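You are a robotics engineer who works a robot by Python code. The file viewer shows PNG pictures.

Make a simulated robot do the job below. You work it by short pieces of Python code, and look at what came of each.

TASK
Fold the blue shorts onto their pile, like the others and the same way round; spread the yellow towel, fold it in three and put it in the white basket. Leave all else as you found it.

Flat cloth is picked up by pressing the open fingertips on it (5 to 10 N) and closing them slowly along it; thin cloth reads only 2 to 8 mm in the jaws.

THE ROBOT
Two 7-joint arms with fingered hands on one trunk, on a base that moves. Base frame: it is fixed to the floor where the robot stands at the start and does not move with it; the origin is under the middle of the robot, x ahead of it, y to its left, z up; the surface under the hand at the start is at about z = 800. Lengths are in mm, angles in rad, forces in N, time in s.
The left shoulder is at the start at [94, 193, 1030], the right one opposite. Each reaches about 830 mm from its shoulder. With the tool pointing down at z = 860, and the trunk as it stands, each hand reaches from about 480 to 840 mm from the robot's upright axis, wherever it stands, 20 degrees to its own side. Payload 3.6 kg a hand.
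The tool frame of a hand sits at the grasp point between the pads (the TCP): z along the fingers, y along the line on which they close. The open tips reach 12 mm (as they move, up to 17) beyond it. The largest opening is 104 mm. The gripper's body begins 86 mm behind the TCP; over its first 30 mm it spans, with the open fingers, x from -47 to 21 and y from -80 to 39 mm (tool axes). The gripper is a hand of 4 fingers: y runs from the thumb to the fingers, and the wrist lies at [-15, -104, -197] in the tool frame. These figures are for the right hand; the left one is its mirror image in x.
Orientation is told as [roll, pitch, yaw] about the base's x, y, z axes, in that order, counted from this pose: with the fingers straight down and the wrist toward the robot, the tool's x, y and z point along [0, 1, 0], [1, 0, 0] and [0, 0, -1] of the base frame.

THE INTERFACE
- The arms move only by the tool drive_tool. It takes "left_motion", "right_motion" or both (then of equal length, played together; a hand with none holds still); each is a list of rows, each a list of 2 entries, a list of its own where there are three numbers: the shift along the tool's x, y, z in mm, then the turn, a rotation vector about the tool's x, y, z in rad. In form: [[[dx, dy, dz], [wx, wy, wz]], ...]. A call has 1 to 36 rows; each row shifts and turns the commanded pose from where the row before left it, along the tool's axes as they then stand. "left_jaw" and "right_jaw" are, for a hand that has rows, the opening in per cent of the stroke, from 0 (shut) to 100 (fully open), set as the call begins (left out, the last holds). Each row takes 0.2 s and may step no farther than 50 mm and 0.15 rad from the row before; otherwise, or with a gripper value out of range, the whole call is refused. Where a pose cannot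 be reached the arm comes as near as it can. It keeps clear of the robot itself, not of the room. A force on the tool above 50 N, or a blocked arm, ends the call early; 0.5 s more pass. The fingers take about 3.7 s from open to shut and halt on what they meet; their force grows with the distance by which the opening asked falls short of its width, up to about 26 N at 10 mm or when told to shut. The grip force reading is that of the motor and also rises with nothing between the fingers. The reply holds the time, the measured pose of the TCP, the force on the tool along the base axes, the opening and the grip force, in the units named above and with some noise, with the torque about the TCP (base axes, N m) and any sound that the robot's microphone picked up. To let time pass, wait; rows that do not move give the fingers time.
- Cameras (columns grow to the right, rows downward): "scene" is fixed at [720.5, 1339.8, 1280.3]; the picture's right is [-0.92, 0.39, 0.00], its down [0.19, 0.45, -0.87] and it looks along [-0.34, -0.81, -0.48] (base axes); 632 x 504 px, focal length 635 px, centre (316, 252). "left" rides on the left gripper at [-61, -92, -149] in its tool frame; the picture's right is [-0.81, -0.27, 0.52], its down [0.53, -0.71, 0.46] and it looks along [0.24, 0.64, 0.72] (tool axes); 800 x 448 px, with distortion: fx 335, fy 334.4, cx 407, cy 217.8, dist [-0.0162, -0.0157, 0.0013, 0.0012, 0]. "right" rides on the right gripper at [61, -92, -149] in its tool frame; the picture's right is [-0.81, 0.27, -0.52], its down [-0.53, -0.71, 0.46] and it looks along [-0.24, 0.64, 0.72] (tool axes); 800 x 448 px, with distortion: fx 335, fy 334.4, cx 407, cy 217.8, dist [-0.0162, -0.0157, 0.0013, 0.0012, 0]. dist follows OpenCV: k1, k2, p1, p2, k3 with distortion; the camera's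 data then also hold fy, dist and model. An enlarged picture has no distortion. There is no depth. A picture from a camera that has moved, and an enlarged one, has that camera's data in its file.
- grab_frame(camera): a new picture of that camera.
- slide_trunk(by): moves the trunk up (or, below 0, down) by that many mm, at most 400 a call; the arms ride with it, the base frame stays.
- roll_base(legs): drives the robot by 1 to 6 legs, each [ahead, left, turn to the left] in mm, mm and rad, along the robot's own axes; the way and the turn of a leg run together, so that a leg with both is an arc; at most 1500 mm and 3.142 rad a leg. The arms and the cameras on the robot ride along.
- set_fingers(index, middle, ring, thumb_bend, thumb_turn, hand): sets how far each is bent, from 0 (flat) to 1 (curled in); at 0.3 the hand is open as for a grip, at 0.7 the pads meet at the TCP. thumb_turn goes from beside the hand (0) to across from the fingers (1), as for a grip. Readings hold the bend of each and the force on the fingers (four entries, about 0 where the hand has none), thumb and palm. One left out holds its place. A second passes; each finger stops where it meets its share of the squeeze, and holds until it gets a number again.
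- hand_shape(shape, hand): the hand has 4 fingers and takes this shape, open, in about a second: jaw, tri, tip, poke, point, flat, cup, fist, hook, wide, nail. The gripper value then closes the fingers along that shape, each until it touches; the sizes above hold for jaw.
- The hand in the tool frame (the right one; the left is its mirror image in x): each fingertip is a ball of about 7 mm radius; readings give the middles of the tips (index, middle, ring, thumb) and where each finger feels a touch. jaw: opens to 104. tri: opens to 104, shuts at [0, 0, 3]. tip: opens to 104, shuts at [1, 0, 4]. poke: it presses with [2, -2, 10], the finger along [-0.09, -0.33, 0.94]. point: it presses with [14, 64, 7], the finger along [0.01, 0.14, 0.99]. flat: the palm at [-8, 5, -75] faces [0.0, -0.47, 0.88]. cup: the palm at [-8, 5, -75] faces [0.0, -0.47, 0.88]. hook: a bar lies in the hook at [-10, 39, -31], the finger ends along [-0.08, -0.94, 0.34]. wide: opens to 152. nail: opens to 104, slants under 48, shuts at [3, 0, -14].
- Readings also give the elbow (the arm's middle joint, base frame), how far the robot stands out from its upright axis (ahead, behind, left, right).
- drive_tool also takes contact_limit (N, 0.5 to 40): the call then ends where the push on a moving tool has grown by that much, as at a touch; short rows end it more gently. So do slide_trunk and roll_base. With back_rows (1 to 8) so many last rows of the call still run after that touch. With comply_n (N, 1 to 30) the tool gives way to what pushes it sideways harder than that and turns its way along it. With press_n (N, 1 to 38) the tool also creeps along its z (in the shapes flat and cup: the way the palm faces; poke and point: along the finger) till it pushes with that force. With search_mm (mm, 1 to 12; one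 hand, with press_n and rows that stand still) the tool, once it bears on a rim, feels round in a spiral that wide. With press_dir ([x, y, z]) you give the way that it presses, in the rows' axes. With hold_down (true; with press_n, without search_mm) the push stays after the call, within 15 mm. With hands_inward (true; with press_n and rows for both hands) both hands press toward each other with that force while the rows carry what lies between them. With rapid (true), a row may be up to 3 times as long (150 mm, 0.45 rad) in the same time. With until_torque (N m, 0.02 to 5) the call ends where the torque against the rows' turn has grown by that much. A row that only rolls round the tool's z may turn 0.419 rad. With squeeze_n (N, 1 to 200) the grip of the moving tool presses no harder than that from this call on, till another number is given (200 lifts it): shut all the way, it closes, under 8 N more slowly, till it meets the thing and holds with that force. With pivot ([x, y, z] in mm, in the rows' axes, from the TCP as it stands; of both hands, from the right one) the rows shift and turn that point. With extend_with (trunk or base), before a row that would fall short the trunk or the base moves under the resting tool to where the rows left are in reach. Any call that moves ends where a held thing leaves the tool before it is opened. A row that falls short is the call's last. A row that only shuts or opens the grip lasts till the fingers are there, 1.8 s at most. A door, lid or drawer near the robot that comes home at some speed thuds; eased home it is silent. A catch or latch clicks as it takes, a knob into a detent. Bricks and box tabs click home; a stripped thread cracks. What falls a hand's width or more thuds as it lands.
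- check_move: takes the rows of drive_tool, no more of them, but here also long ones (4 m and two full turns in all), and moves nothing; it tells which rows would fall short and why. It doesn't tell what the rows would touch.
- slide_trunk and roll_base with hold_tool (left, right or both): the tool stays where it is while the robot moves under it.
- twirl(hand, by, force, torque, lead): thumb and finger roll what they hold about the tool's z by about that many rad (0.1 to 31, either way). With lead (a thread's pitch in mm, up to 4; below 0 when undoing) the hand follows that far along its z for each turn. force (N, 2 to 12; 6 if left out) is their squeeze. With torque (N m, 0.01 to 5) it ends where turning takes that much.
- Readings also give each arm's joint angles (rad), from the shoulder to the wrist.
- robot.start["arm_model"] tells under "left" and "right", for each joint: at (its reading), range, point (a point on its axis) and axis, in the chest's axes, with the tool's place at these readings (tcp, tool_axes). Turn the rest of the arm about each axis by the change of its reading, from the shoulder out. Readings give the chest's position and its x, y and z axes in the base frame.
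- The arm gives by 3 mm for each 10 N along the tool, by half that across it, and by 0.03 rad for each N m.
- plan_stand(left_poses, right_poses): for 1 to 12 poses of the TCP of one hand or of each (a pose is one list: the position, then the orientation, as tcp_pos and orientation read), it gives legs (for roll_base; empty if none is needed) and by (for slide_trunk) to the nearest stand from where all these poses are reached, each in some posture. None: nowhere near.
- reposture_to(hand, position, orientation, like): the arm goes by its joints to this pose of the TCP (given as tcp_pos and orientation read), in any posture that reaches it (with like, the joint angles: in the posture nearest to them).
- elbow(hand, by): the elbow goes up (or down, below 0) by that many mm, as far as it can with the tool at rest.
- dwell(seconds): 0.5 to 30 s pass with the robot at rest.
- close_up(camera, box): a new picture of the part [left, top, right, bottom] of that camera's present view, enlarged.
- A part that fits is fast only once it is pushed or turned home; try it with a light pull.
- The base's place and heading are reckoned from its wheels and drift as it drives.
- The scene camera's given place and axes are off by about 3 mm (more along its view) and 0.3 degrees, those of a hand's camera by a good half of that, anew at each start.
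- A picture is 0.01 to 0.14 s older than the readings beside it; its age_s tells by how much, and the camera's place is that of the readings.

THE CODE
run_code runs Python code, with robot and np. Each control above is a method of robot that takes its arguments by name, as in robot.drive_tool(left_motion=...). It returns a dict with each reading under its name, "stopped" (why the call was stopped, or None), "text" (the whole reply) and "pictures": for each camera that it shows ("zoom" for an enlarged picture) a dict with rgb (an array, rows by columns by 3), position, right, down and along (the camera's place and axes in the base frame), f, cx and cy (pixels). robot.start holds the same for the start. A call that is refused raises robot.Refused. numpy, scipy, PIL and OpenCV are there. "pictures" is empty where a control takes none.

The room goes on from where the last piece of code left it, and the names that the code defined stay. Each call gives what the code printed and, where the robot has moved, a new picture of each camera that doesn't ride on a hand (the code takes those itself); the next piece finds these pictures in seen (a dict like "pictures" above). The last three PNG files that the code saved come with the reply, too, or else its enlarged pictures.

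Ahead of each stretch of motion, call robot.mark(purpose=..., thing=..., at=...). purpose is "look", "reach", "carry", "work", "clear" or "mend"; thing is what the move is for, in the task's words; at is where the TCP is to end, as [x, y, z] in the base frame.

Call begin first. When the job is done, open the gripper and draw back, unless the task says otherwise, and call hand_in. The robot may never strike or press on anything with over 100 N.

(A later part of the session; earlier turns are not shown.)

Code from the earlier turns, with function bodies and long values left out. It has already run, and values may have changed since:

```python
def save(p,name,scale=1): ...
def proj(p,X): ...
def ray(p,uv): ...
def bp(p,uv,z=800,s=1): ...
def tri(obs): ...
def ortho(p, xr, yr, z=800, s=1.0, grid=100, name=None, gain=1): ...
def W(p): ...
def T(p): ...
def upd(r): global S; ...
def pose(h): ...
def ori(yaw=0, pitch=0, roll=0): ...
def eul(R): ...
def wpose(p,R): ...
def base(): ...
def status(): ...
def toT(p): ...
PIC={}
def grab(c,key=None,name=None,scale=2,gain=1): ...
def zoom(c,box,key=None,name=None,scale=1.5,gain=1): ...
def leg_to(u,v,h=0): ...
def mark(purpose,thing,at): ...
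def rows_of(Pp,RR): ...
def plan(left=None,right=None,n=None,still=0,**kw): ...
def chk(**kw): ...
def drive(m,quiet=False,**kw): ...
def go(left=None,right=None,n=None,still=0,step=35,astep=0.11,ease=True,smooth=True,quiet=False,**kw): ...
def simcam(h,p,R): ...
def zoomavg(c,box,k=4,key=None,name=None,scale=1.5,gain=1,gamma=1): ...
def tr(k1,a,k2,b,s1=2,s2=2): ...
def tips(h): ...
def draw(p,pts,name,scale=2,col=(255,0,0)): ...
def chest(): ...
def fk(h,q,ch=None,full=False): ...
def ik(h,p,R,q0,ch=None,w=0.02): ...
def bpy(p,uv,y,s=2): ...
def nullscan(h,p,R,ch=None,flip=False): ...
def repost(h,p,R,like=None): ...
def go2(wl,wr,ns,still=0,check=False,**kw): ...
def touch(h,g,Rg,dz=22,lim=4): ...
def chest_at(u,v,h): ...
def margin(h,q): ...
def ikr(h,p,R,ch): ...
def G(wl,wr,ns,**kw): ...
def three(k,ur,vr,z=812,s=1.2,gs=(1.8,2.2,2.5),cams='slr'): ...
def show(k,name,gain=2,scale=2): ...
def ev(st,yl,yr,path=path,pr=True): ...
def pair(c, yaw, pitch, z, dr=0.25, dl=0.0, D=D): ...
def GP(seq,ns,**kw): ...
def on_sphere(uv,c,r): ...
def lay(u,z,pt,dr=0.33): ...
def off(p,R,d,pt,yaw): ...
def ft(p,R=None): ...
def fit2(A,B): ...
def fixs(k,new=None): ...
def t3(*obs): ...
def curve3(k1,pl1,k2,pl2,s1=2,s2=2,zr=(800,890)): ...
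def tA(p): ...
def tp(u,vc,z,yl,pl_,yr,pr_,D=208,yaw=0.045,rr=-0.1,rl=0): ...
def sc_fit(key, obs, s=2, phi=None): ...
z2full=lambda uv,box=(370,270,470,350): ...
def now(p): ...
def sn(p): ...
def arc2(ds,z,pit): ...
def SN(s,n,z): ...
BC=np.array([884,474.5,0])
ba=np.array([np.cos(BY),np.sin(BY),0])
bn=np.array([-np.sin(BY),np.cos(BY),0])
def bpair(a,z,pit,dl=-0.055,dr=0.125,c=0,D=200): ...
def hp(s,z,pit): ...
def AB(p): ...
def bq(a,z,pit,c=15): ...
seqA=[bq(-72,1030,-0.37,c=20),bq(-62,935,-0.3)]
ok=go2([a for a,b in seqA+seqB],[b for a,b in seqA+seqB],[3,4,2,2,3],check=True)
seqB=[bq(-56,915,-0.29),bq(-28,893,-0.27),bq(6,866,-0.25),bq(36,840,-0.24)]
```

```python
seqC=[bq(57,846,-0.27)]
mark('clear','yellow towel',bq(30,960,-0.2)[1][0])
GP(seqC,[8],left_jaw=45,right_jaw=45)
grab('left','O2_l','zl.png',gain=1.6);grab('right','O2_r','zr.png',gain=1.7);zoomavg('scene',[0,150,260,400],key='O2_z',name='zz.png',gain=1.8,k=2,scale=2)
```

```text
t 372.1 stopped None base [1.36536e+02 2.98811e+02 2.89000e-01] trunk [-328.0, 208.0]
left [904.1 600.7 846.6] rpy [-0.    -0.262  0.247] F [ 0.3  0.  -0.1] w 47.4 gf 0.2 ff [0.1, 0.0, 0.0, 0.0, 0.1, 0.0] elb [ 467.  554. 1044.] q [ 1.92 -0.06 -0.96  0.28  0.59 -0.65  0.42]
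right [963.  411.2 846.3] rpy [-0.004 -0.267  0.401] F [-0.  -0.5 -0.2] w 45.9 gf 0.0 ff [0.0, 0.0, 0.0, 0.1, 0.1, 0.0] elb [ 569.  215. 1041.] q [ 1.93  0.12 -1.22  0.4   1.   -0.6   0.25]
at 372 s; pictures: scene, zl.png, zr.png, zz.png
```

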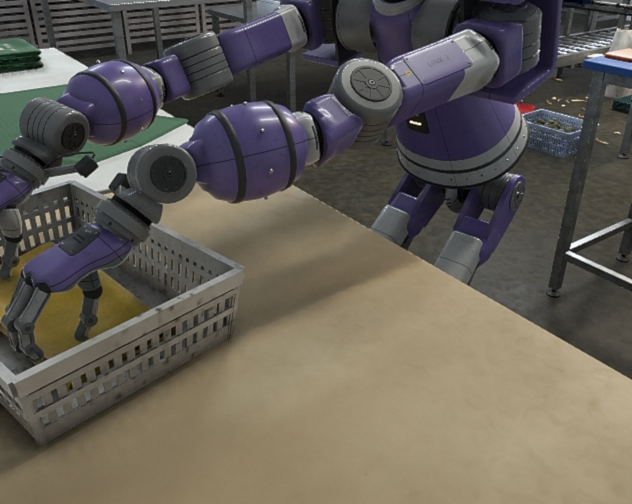

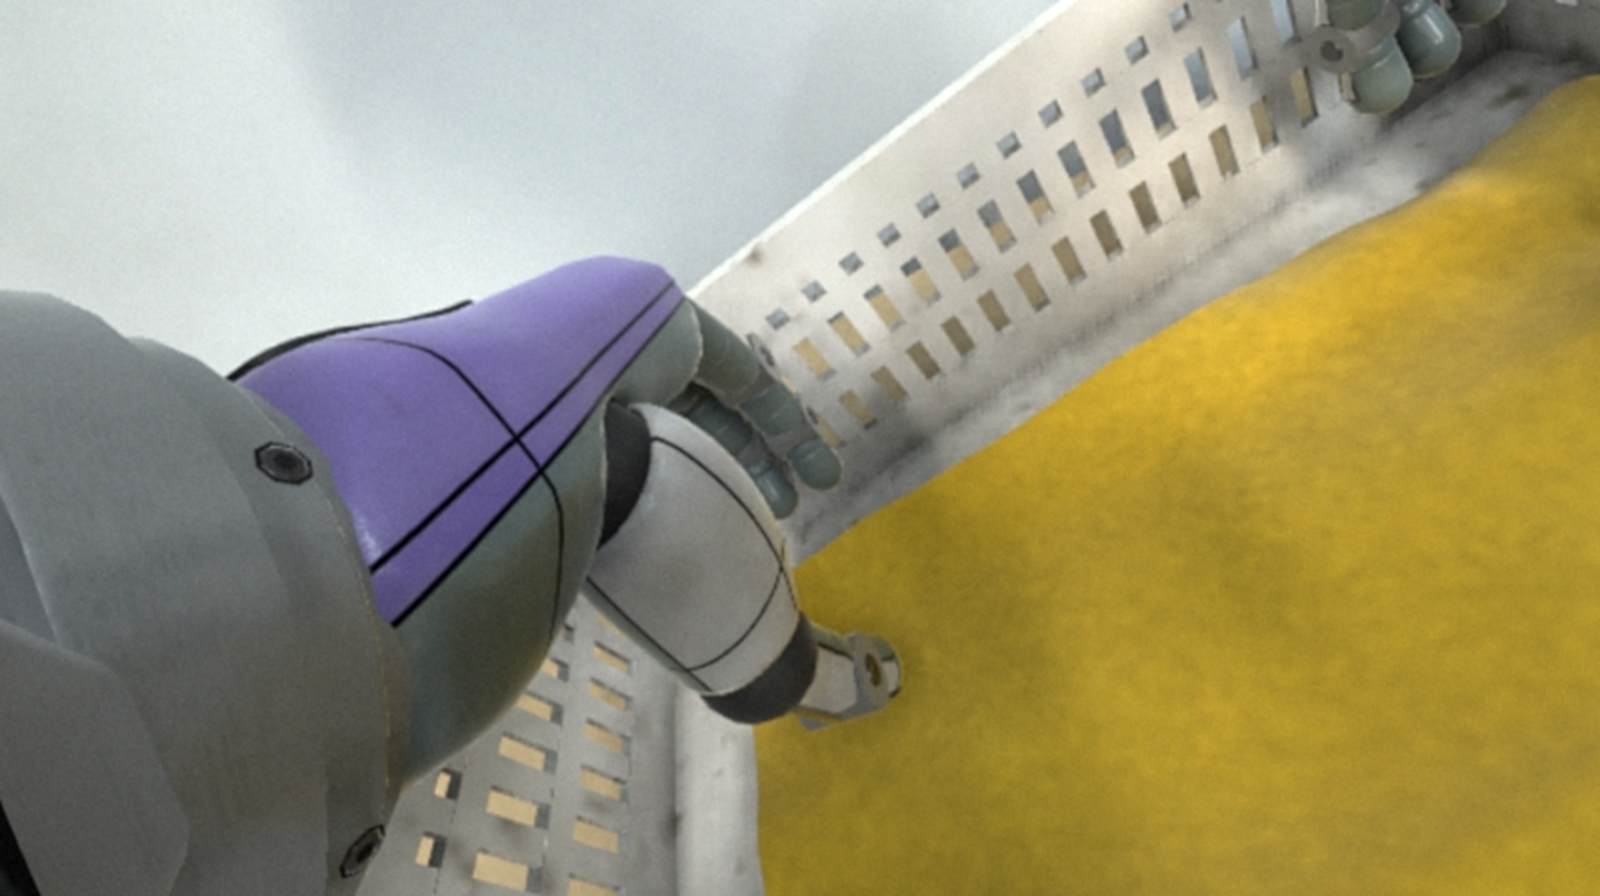

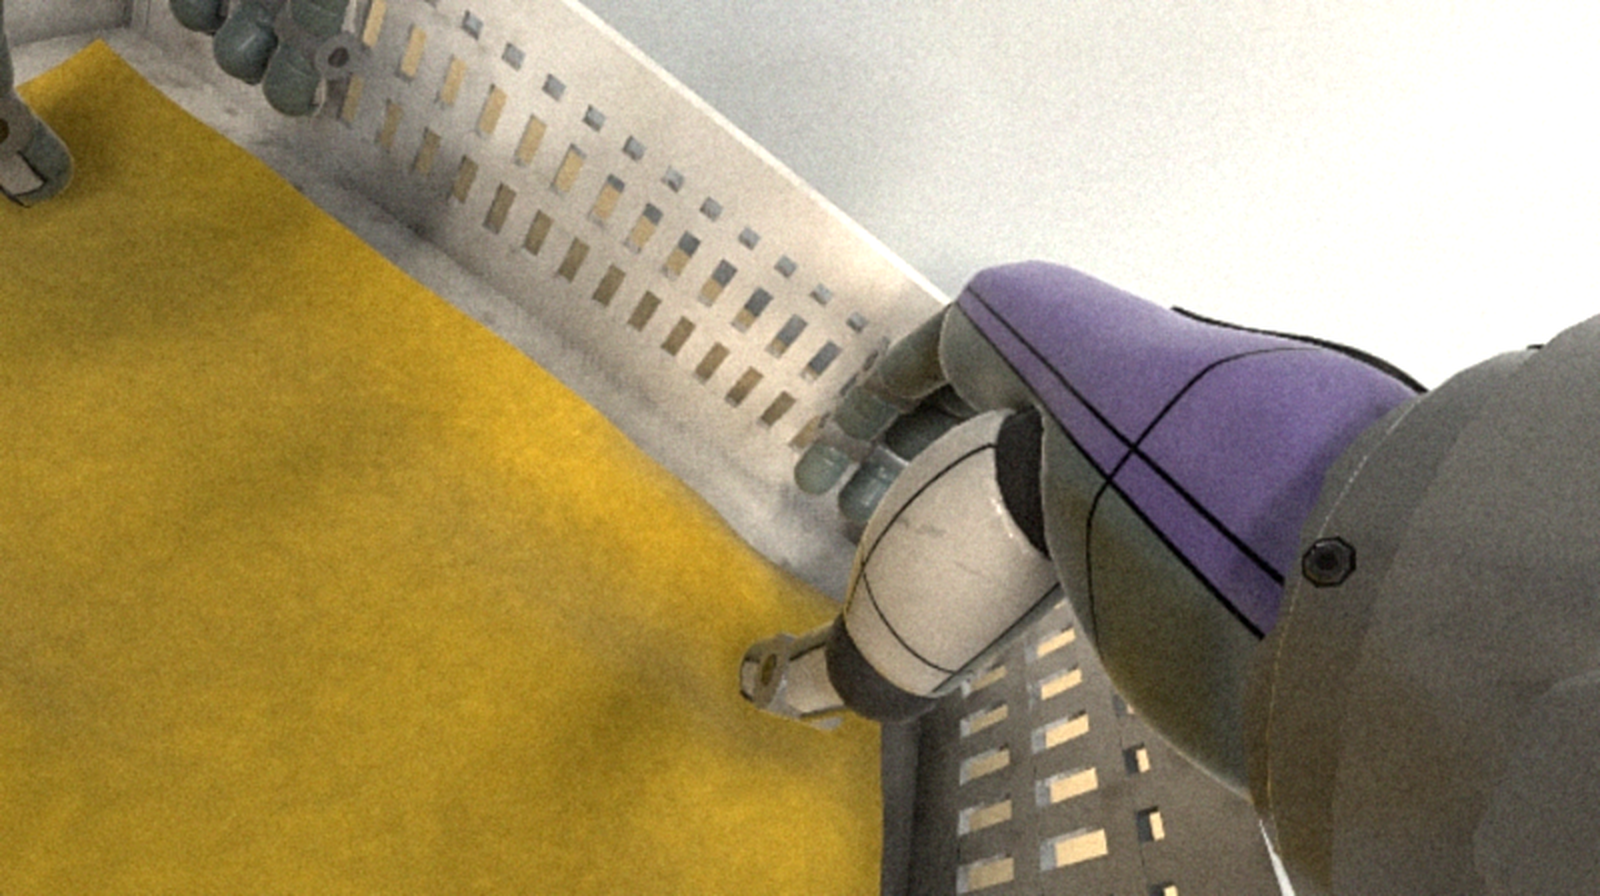

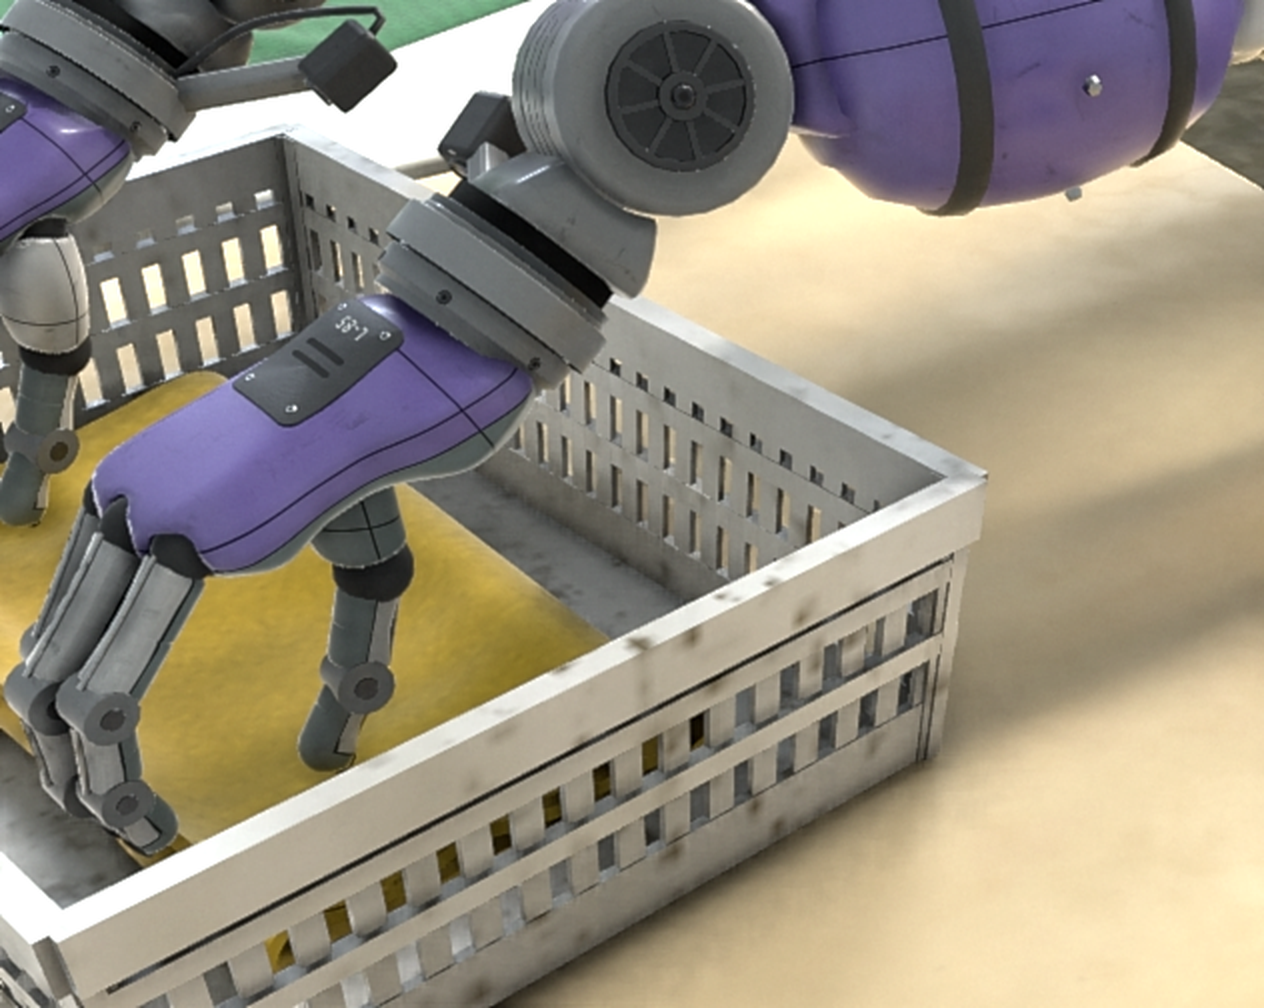

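```python
mark('clear','yellow towel',bq(-60,985,-0.15)[1][0])
GP([bq(42,895,-0.25),bq(5,950,-0.2),bq(-60,985,-0.15)],[2,2,3])
grab('left','P2_l','zl.png',gain=1.5);grab('right','P2_r','zr.png',gain=1.6);zoomavg('scene',[0,170,260,450],key='P2_z',name='zz.png',gain=1.8,k=3,scale=2)
```

```text
t 374.5 stopped None base [1.36515e+02 2.98714e+02 2.89000e-01] trunk [-328.0, 208.0]
left [793.8 566.6 984.4] rpy [-0.002 -0.157  0.24 ] F [ 0.5 -0.1 -0.2] w 47.4 gf 0.0 ff [0.0, 0.1, 0.1, 0.0, 0.0, 0.0] elb [ 425.  668. 1042.] q [ 1.9   0.33 -0.94  1.35  0.64 -1.44  0.71]
right [852.3 377.1 985.2] rpy [ 0.003 -0.148  0.399] F [-0.1 -0.5 -0.3] w 45.9 gf 0.0 ff [0.0, 0.0, 0.1, 0.1, 0.1, 0.0] elb [ 578.   82. 1086.] q [ 2.07  0.55 -1.22  1.37  0.95 -1.23  0.68]
at 375 s; pictures: scene, zl.png, zr.png, zz.png
```

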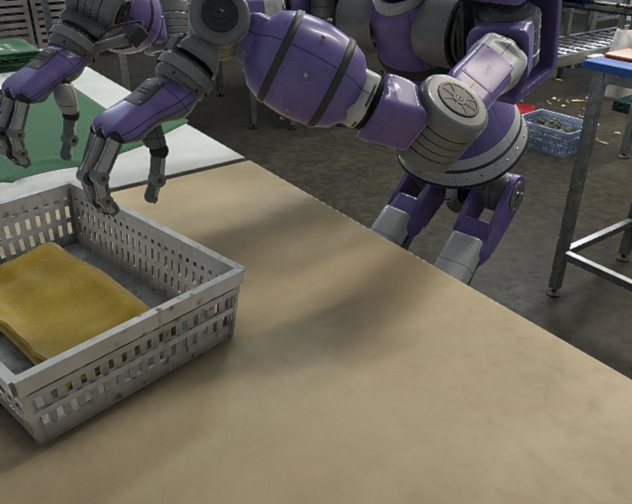

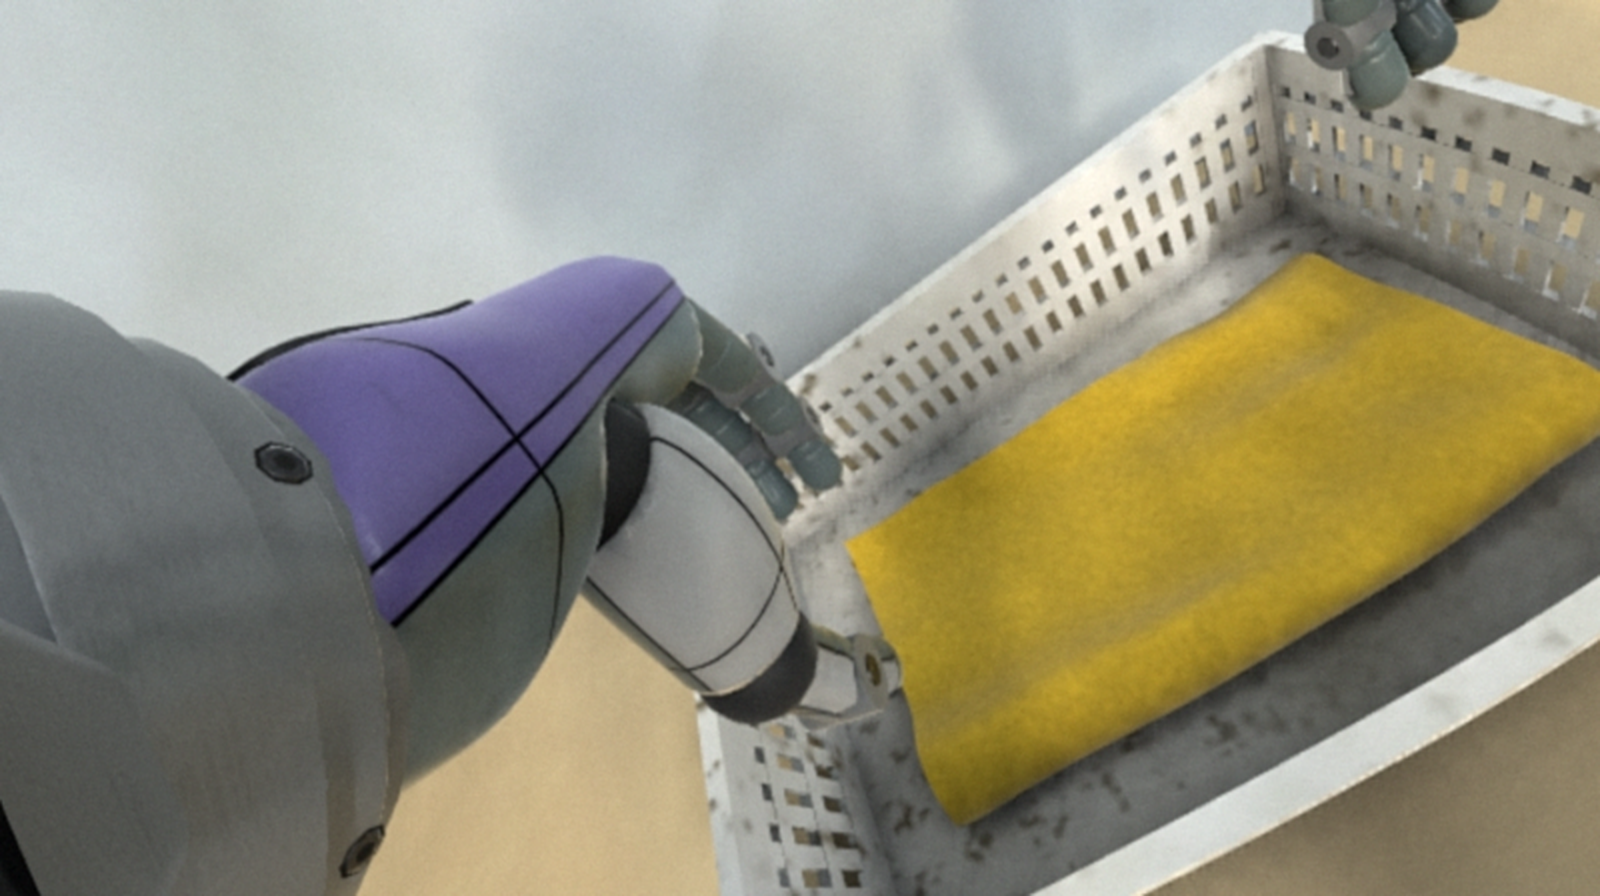

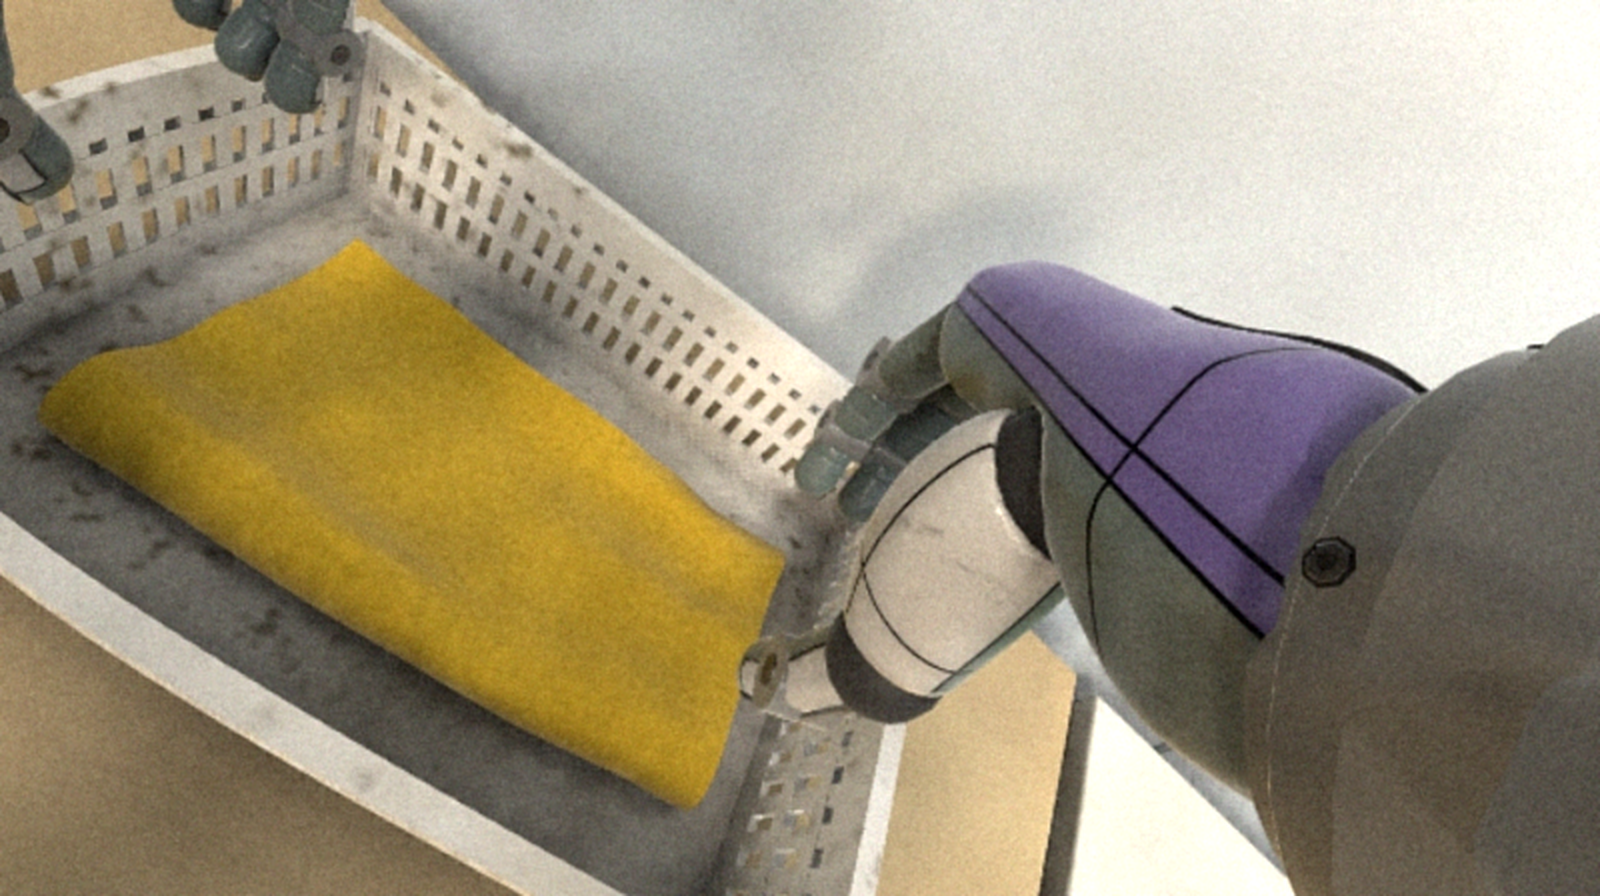

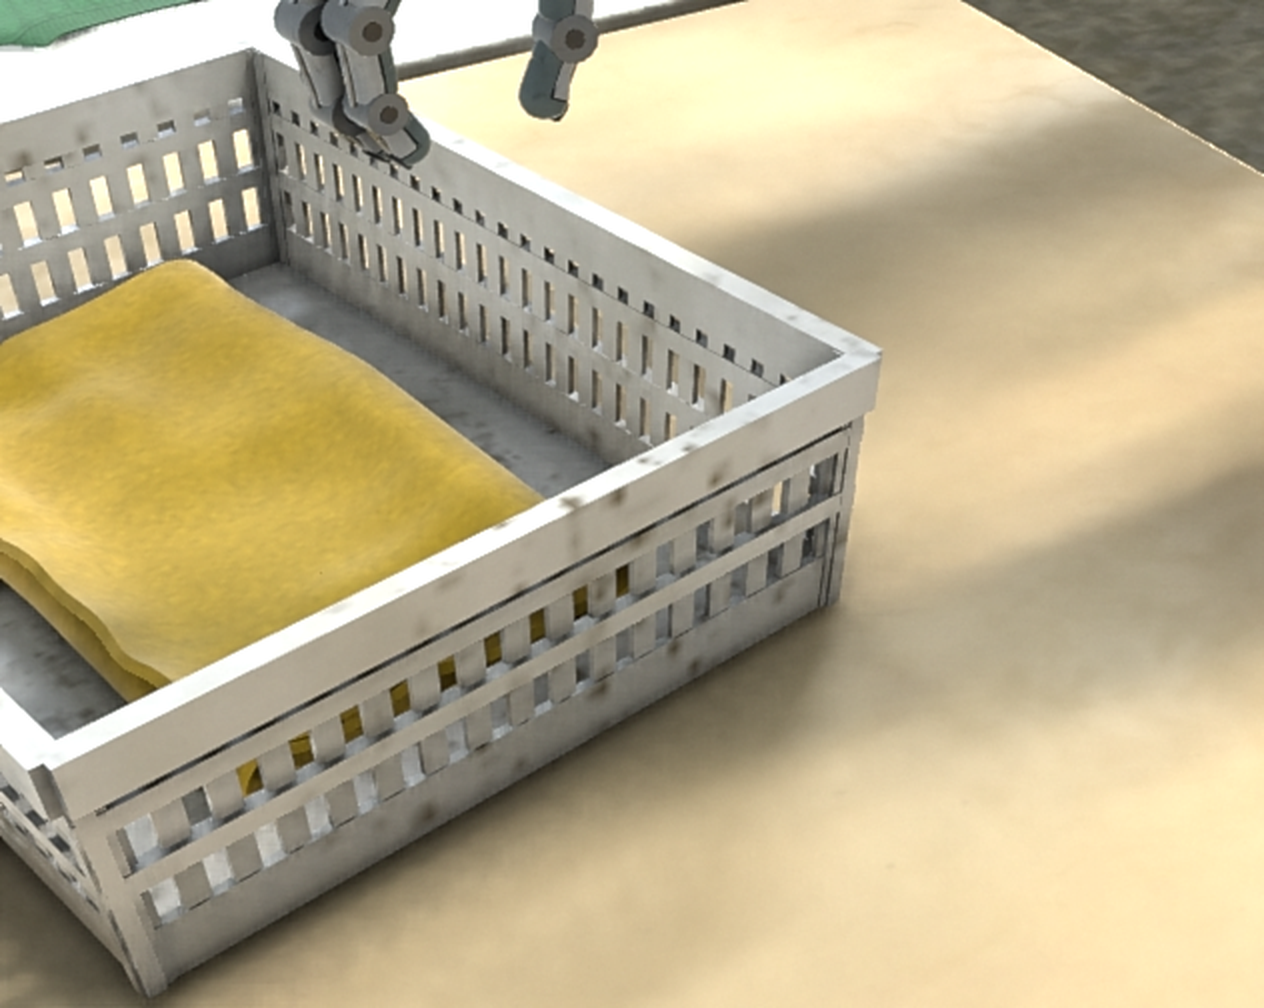

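```python
print('towel corners',[AB(bp(PIC['P2_r'],q,z,2)) for q,z in [((357,240),822),((785,555),822),((697,808),815),((40,415),815)]])
print('towel corners',[AB(bp(PIC['P2_l'],q,z,2)) for q,z in [((846,542),822),((1310,253),822),((962,826),815)]])
mark('clear','yellow towel',bpair(-210,1000,-0.4,c=20,D=300)[1][0])
GP([bpair(-210,1000,-0.4,dl=-0.06,dr=0.10,c=20,D=300)],[9],left_jaw=100,right_jaw=100)
from PIL import Image
a=robot.start['pictures']['scene']['rgb'];b=robot.grab_frame(camera='scene')['pictures']['scene']['rgb']
im=np.concatenate([a,b],1).astype(float)*1.4
Image.fromarray(np.clip(im,0,255).astype('uint8')).resize((1896,756)).save('cmp.png')
print([k for k in PIC.keys()][-140:])
```

```text
towel corners [array([ 87., 164., 822.]), array([  81., -130.,  822.]), array([ -63., -141.,  815.]), array([-73., 162., 815.])]
towel corners [array([ 90., 161., 822.]), array([  79., -131.,  822.]), array([-75., 160., 815.])]
t 376.9 stopped None base [1.36536e+02 2.98811e+02 2.89000e-01] trunk [-328.0, 208.0]
left [ 632.6  575.1 1000.3] rpy [-0.002 -0.396  0.239] F [ 0.6 -0.2  0.2] w 98.4 gf 0.0 ff [0.0, 0.0, 0.0, 0.1, 0.0, 0.0] elb [ 321.  760. 1001.] q [ 1.66  0.75 -0.84  2.27  0.54 -1.65  1.02]
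right [ 721.6  288.8 1000.5] rpy [ 0.    -0.398  0.397] F [-0.3 -0.6 -0.1] w 102.9 gf 0.1 ff [0.1, 0.1, 0.1, 0.1, 0.0, 0.0] elb [ 507.  -66. 1070.] q [ 1.92  1.07 -1.14  2.26  0.73 -1.28  1.08]
['y_s', 'y_l', 'y_r', 'z_s', 'z_l', 'z_r', 'A_r', 'A_s', 'B_r', 'C_r', 'D_r', 'E_s', 'E_l', 'E_r', 'F_s', 'F_l', 'F_r', 'F_lz', 'F_rz', 'G_s', 'G_l', 'G_r', 'G_sz1', 'G_rz', 'G_lz', 'G_sz2', 'H_s', 'H_l', 'H_r', 'I_s', 'I_l', 'I_r', 'I_sz1', 'I_rz', 'J_s', 'J_l', 'J_r', 'Jz', 'Jzr', 'Jzl', 'Kz', 'K_r', 'Kzl', 'Kz2', 'L_s', 'L_l', 'L_r', 'M_s', 'M_l', 'M_r', 'N_s', 'N_l', 'N_r', 'Nz', 'O_l', 'O_r', 'P_l', 'P_r', 'Q_l', 'Q_r', 'Qzr', 'Qzl', 'R_l', 'R_r', 'Tz', 'U_l', 'U_r', 'U_s', 'Uzr', 'Uzl', 'Tf', 'Cz', 'Az', 'V_l', 'V_r', 'Az2', 'Bz', 'Bzl', 'V_s', 'tmp', 'W_l', 'W_r', 'W_s', 'X_l', 'X_r', 'X_s', 'Y_l', 'Y_r', 'Y_s', 'Z_l', 'Z_r', 'Z_s', 'A2_l', 'B2_l', 'B2_r', 'B2_s', 'C2_l', 'C2_r', 'D2_l', 'D2_r', 'D2_s', 'E2_l', 'E2_r', 'E2_s', 'F2_l', 'F2_r', 'F2_s', 'F2_z', 'G2_l', 'G2_r', 'G2_z', 'H2_l', 'H2_r', 'H2_z', 'I2_l', 'I2_r', 'I2_z', 'J2_l', 'J2_r', 'J2_z', 'K2_l', 'K2_r', 'K2_s', 'K2_z', 'L2_l', 'L2_r', 'L2_s', 'L2_z', 'M2_l', 'M2_r', 'M2_s', 'N2_l', 'N2_r', 'N2_z', 'O2_l', 'O2_r', 'O2_z', 'P2_l', 'P2_r', 'P2_z']
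at 377 s; pictures: scene, cmp.png
```

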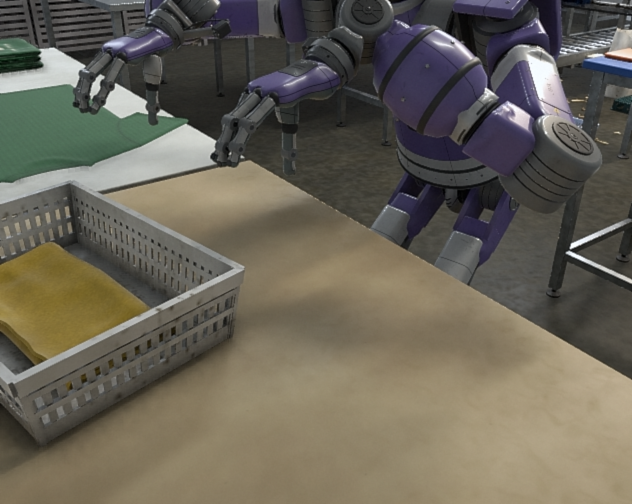

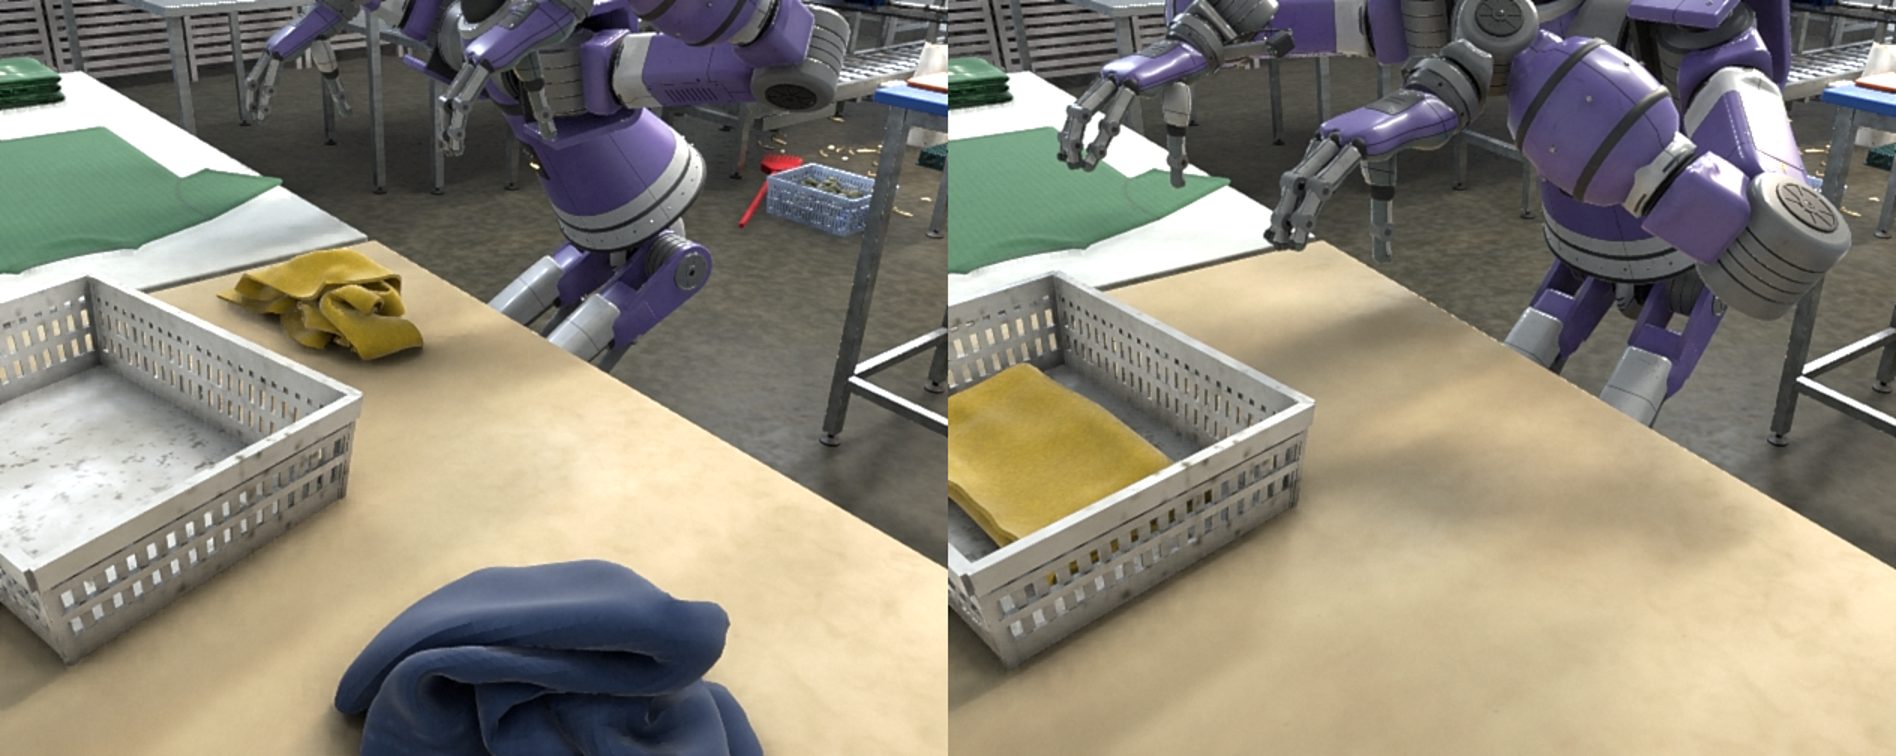

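```python
grab('right','Q2_r','zr.png',gain=1.6)
print(list(PIC.keys())[:-140])
def cam_T(k):
    p=PIC[k];return np.round(p['position']),np.round(p['along'],2)
keys=list(PIC.keys())
import cv2
sc=[]
for k in keys:
    im=PIC[k]['rgb'].astype(int)
    blue=((im[...,2]>im[...,0]+18)&(im[...,2]>im[...,1]+8)&(im[...,1]>im[...,0]+3)).mean()
    if blue>0.03: sc.append((k,round(blue,2)))
print(sc)
```

```text
['start_left', 'start_right', 'start_scene', 'a_l', 'a_r', 'a_rz', 'b_l', 'b_r', 'pile', 'b_rz', 'c_l', 'c_lz', 'c_lz2', 'c_lz3', 'c_s', 'c_s2', 'c_lz4', 'c_rz', 'd_r', 'd_rz', 'e_r', 'e_l', 'f_r', 'f_l', 'f_s', 'f_lz', 'f_rz', 'g_l', 'g_s', 'g_lz', 'h_r', 'h_l', 'h_lz', 'h_rz', 'i_r', 'i_s', 'j_s', 'k_rz', 'l_r', 'l_l', 'm_r', 'm_l', 'm_s', 'm_s2', 'm_rz', 'm_lz', 'n_lz', 'o_l', 'o_r', 'o_s', 'p_l', 'p_s', 'q_r', 'q_l', 'q_s', 'r_r', 'r_s', 'r_l', 'r_sz', 'r_rz', 's_r', 's_l', 's_rz', 's_lz', 't_r', 't_l', 't_rz', 't_lz', 'u_r', 'u_l', 'v_r', 'v_l', 'w_r', 'w_l', 'w_s', 'w_s2', 'x_r', 'x_l', 'y_s']
[('start_scene', np.float64(0.06)), ('a_rz', np.float64(0.04)), ('b_l', np.float64(0.16)), ('b_r', np.float64(0.06)), ('pile', np.float64(0.33)), ('b_rz', np.float64(0.36)), ('c_l', np.float64(0.08)), ('c_lz', np.float64(0.3)), ('c_lz2', np.float64(0.53)), ('c_lz3', np.float64(0.56)), ('c_s', np.float64(0.51)), ('c_s2', np.float64(0.65)), ('c_lz4', np.float64(0.57)), ('c_rz', np.float64(0.55)), ('d_r', np.float64(0.16)), ('d_rz', np.float64(0.38)), ('e_r', np.float64(0.11)), ('e_l', np.float64(0.08)), ('f_r', np.float64(0.04)), ('f_l', np.float64(0.13)), ('f_s', np.float64(0.82)), ('f_lz', np.float64(0.57)), ('f_rz', np.float64(0.31)), ('g_l', np.float64(0.15)), ('g_s', np.float64(0.71)), ('g_lz', np.float64(0.57)), ('h_r', np.float64(0.08)), ('h_l', np.float64(0.13)), ('h_lz',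 np.float64(0.57)), ('h_rz', np.float64(0.55)), ('i_r', np.float64(0.11)), ('i_s', np.float64(0.09)), ('j_s', np.float64(0.09)), ('k_rz', np.float64(0.44)), ('l_r', np.float64(0.16)), ('l_l', np.float64(0.13)), ('m_r', np.float64(0.08)), ('m_l', np.float64(0.16)), ('m_s', np.float64(0.36)), ('m_s2', np.float64(0.35)), ('m_rz', np.float64(0.53)), ('m_lz', np.float64(0.61)), ('n_lz', np.float64(0.5)), ('o_l', np.float64(0.31)), ('o_r', np.float64(0.07)), ('o_s', np.float64(0.06)), ('p_l', np.float64(0.18)), ('p_s', np.float64(0.05)), ('q_r', np.float64(0.26)), ('q_l', np.float64(0.24)), ('q_s', np.float64(0.61)), ('r_r', np.float64(0.11)), ('r_s', np.float64(0.25)), ('r_l', np.float64(0.04)), ('r_sz', np.float64(0.3)), ('r_rz', np.float64(0.56)), ('s_r', np.float64(0.09)), ('s_l', np.float64(0.14)), ('s_rz', np.float64(0.5)), ('s_lz', np.float64(0.66)), ('t_r', np.float64(0.12)), ('t_l', np.float64(0.23)), ('t_rz', np.float64(0.47)), ('t_lz', np.float64(0.62)), ('u_r', np.float64(0.09)), ('u_l', np.float64(0.24)), ('v_r', np.float64(0.14)), ('v_l', np.float64(0.22)), ('w_r', np.float64(0.07)), ('w_l', np.float64(0.22)), ('w_s', np.float64(0.43)), ('w_s2', np.float64(0.32)), ('x_r', np.float64(0.08)), ('x_l', np.float64(0.2)), ('y_l', np.float64(0.16)), ('y_r', np.float64(0.07)), ('z_s', np.float64(0.17)), ('z_l', np.float64(0.31)), ('z_r', np.float64(0.2)), ('A_r', np.float64(0.17)), ('A_s', np.float64(0.18)), ('B_r', np.float64(0.21)), ('C_r', np.float64(0.04)), ('E_s', np.float64(0.12)), ('E_l', np.float64(0.13)), ('E_r', np.float64(0.06)), ('F_s', np.float64(0.14)), ('F_l', np.float64(0.13)), ('F_lz', np.float64(0.43)), ('F_rz', np.float64(0.28)), ('G_s', np.float64(0.17)), ('G_l', np.float64(0.17)), ('G_r', np.float64(0.07)), ('G_sz1', np.float64(0.55)), ('G_rz', np.float64(0.47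)), ('G_lz', np.float64(0.49)), ('G_sz2', np.float64(0.6)), ('H_s', np.float64(0.16)), ('H_l', np.float64(0.21)), ('H_r', np.float64(0.14)), ('I_s', np.float64(0.18)), ('I_l', np.float64(0.21)), ('I_r', np.float64(0.19)), ('I_sz1', np.float64(0.73)), ('I_rz', np.float64(0.55)), ('J_s', np.float64(0.18)), ('J_l', np.float64(0.21)), ('J_r', np.float64(0.22)), ('Jz', np.float64(0.65)), ('Jzr', np.float64(0.41)), ('Jzl', np.float64(0.5)), ('Kz', np.float64(0.25)), ('K_r', np.float64(0.23)), ('Kzl', np.float64(0.51)), ('Kz2', np.float64(0.03)), ('L_s', np.float64(0.19)), ('L_l', np.float64(0.21)), ('L_r', np.float64(0.33)), ('M_s', np.float64(0.11)), ('M_l', np.float64(0.28)), ('M_r', np.float64(0.16)), ('N_s', np.float64(0.08)), ('N_l', np.float64(0.22)), ('Nz', np.float64(0.31)), ('O_l', np.float64(0.24)), ('O_r', np.float64(0.09)), ('P_l', np.float64(0.04)), ('Q_l', np.float64(0.16)), ('Qzr', np.float64(0.32)), ('Qzl', np.float64(0.46)), ('R_l', np.float64(0.16))]
at 377 s; pictures: zr.png
```

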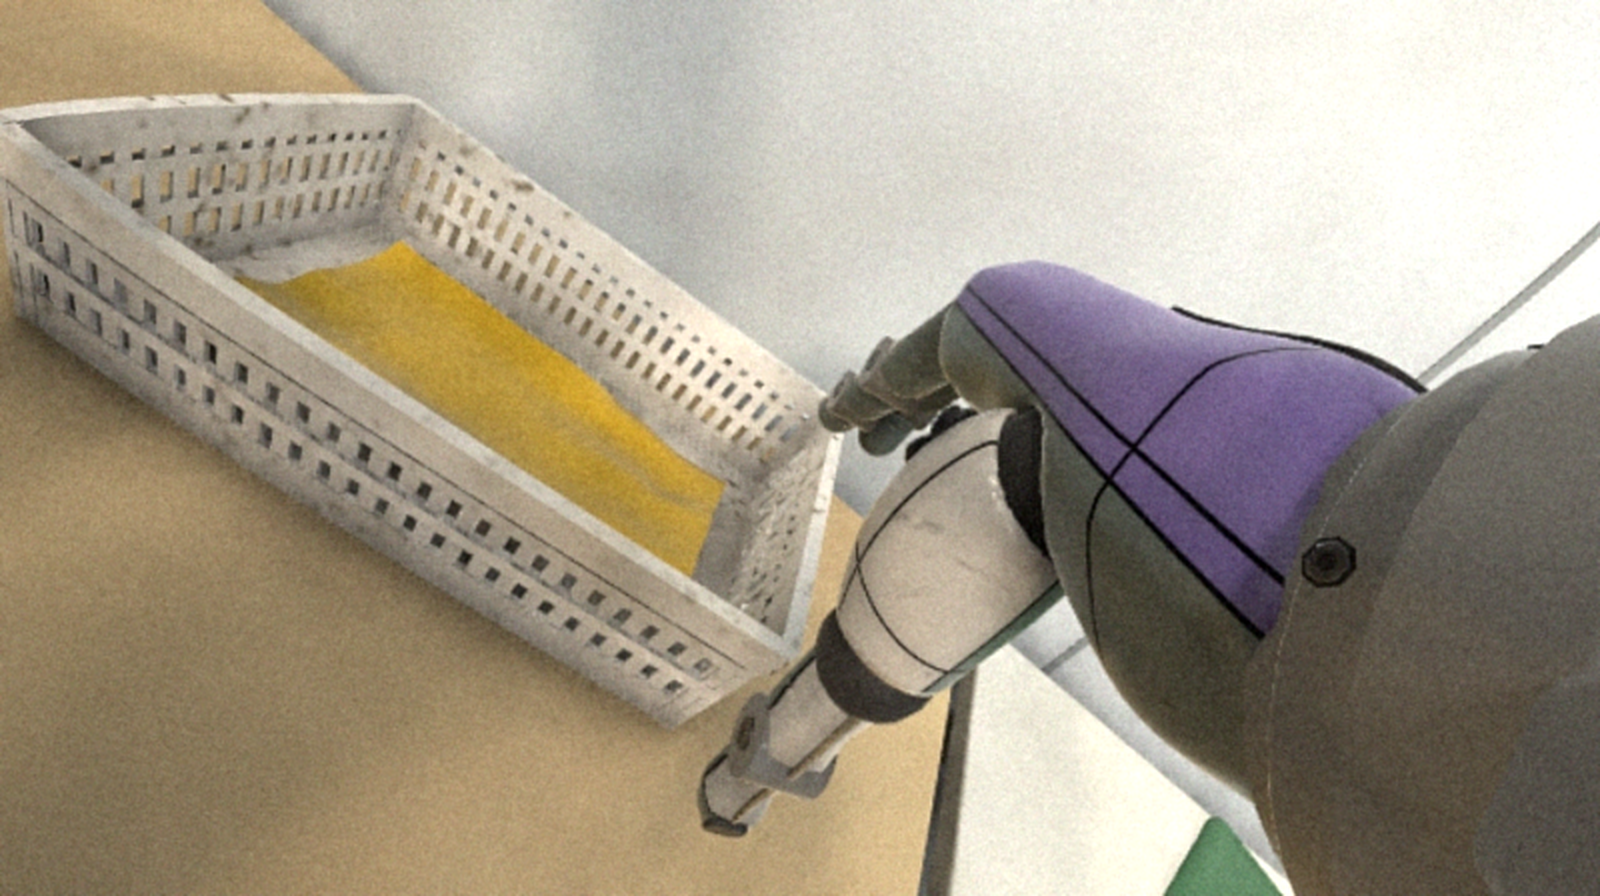

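```python
for k,n in (('pile','p0.png'),('Qzr','p1.png'),('Qzl','p2.png')):
    im=PIC[k]['rgb'].astype(float);im=np.clip(im*2.0,0,255).astype('uint8')
    Image.fromarray(im).resize((im.shape[1]*3//2,im.shape[0]*3//2)).save(n)
```

```text
at 377 s; pictures: p0.png, p1.png, p2.png
```

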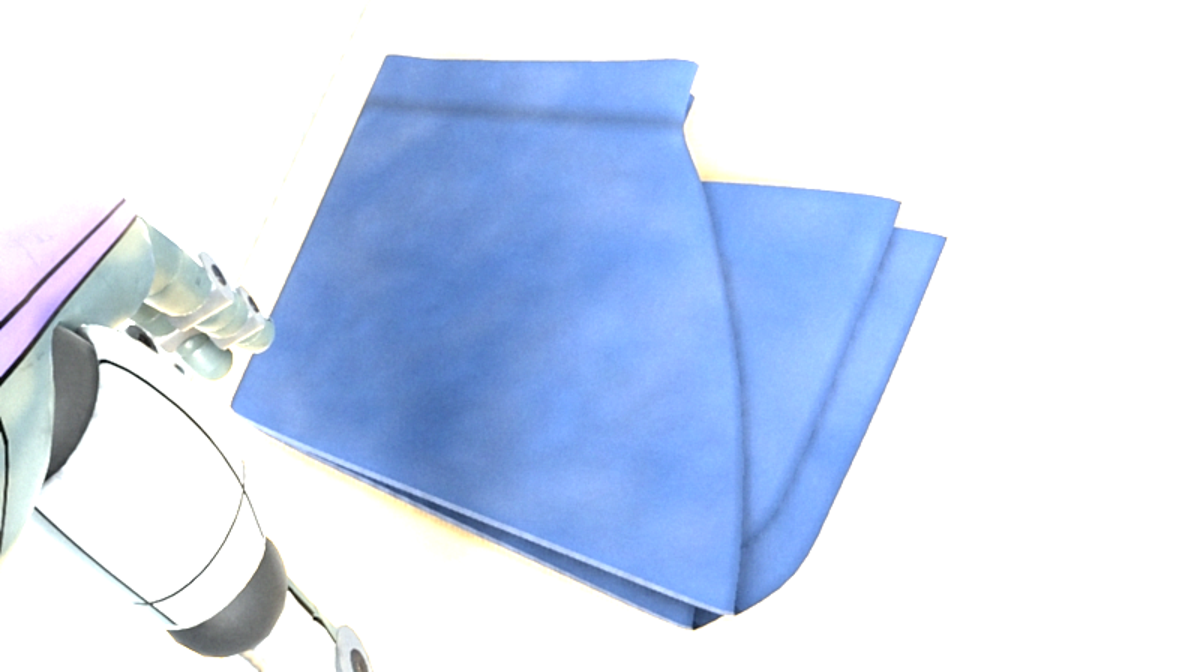

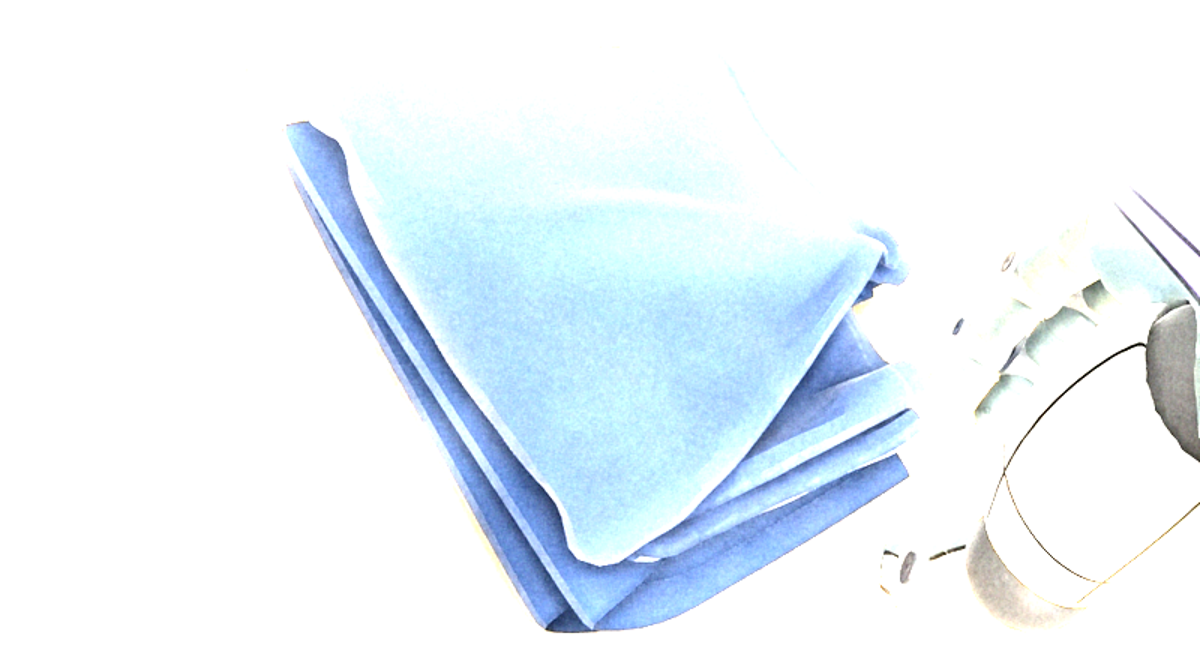

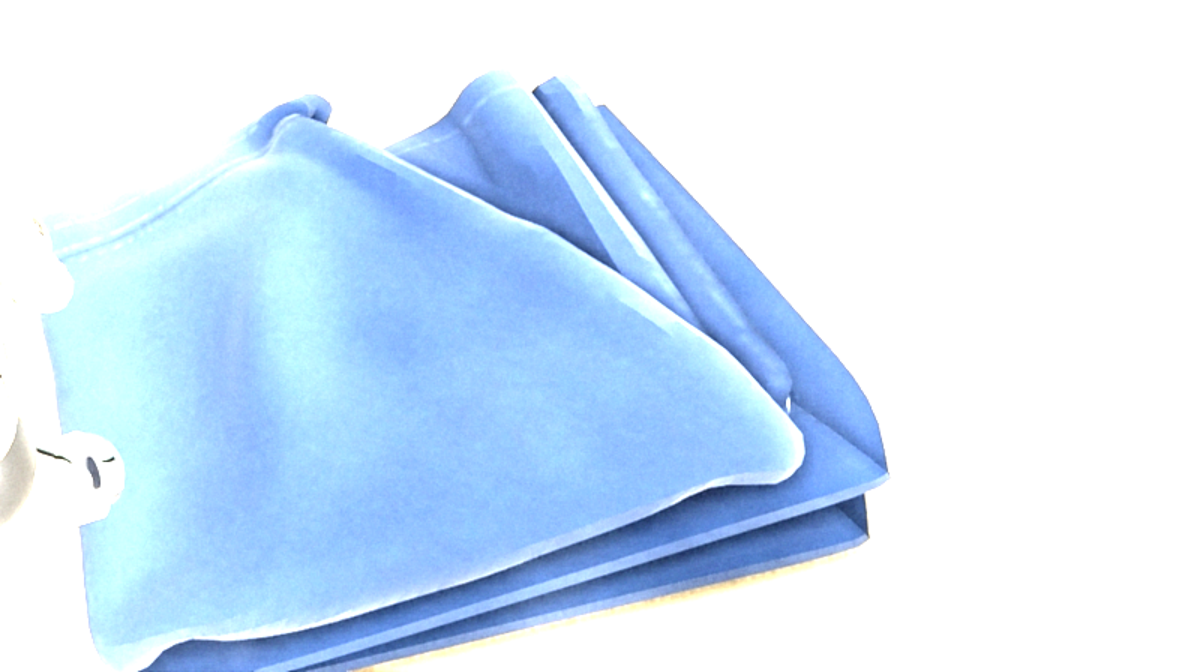

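Request:
hand_in()

```text
Handed in.
```

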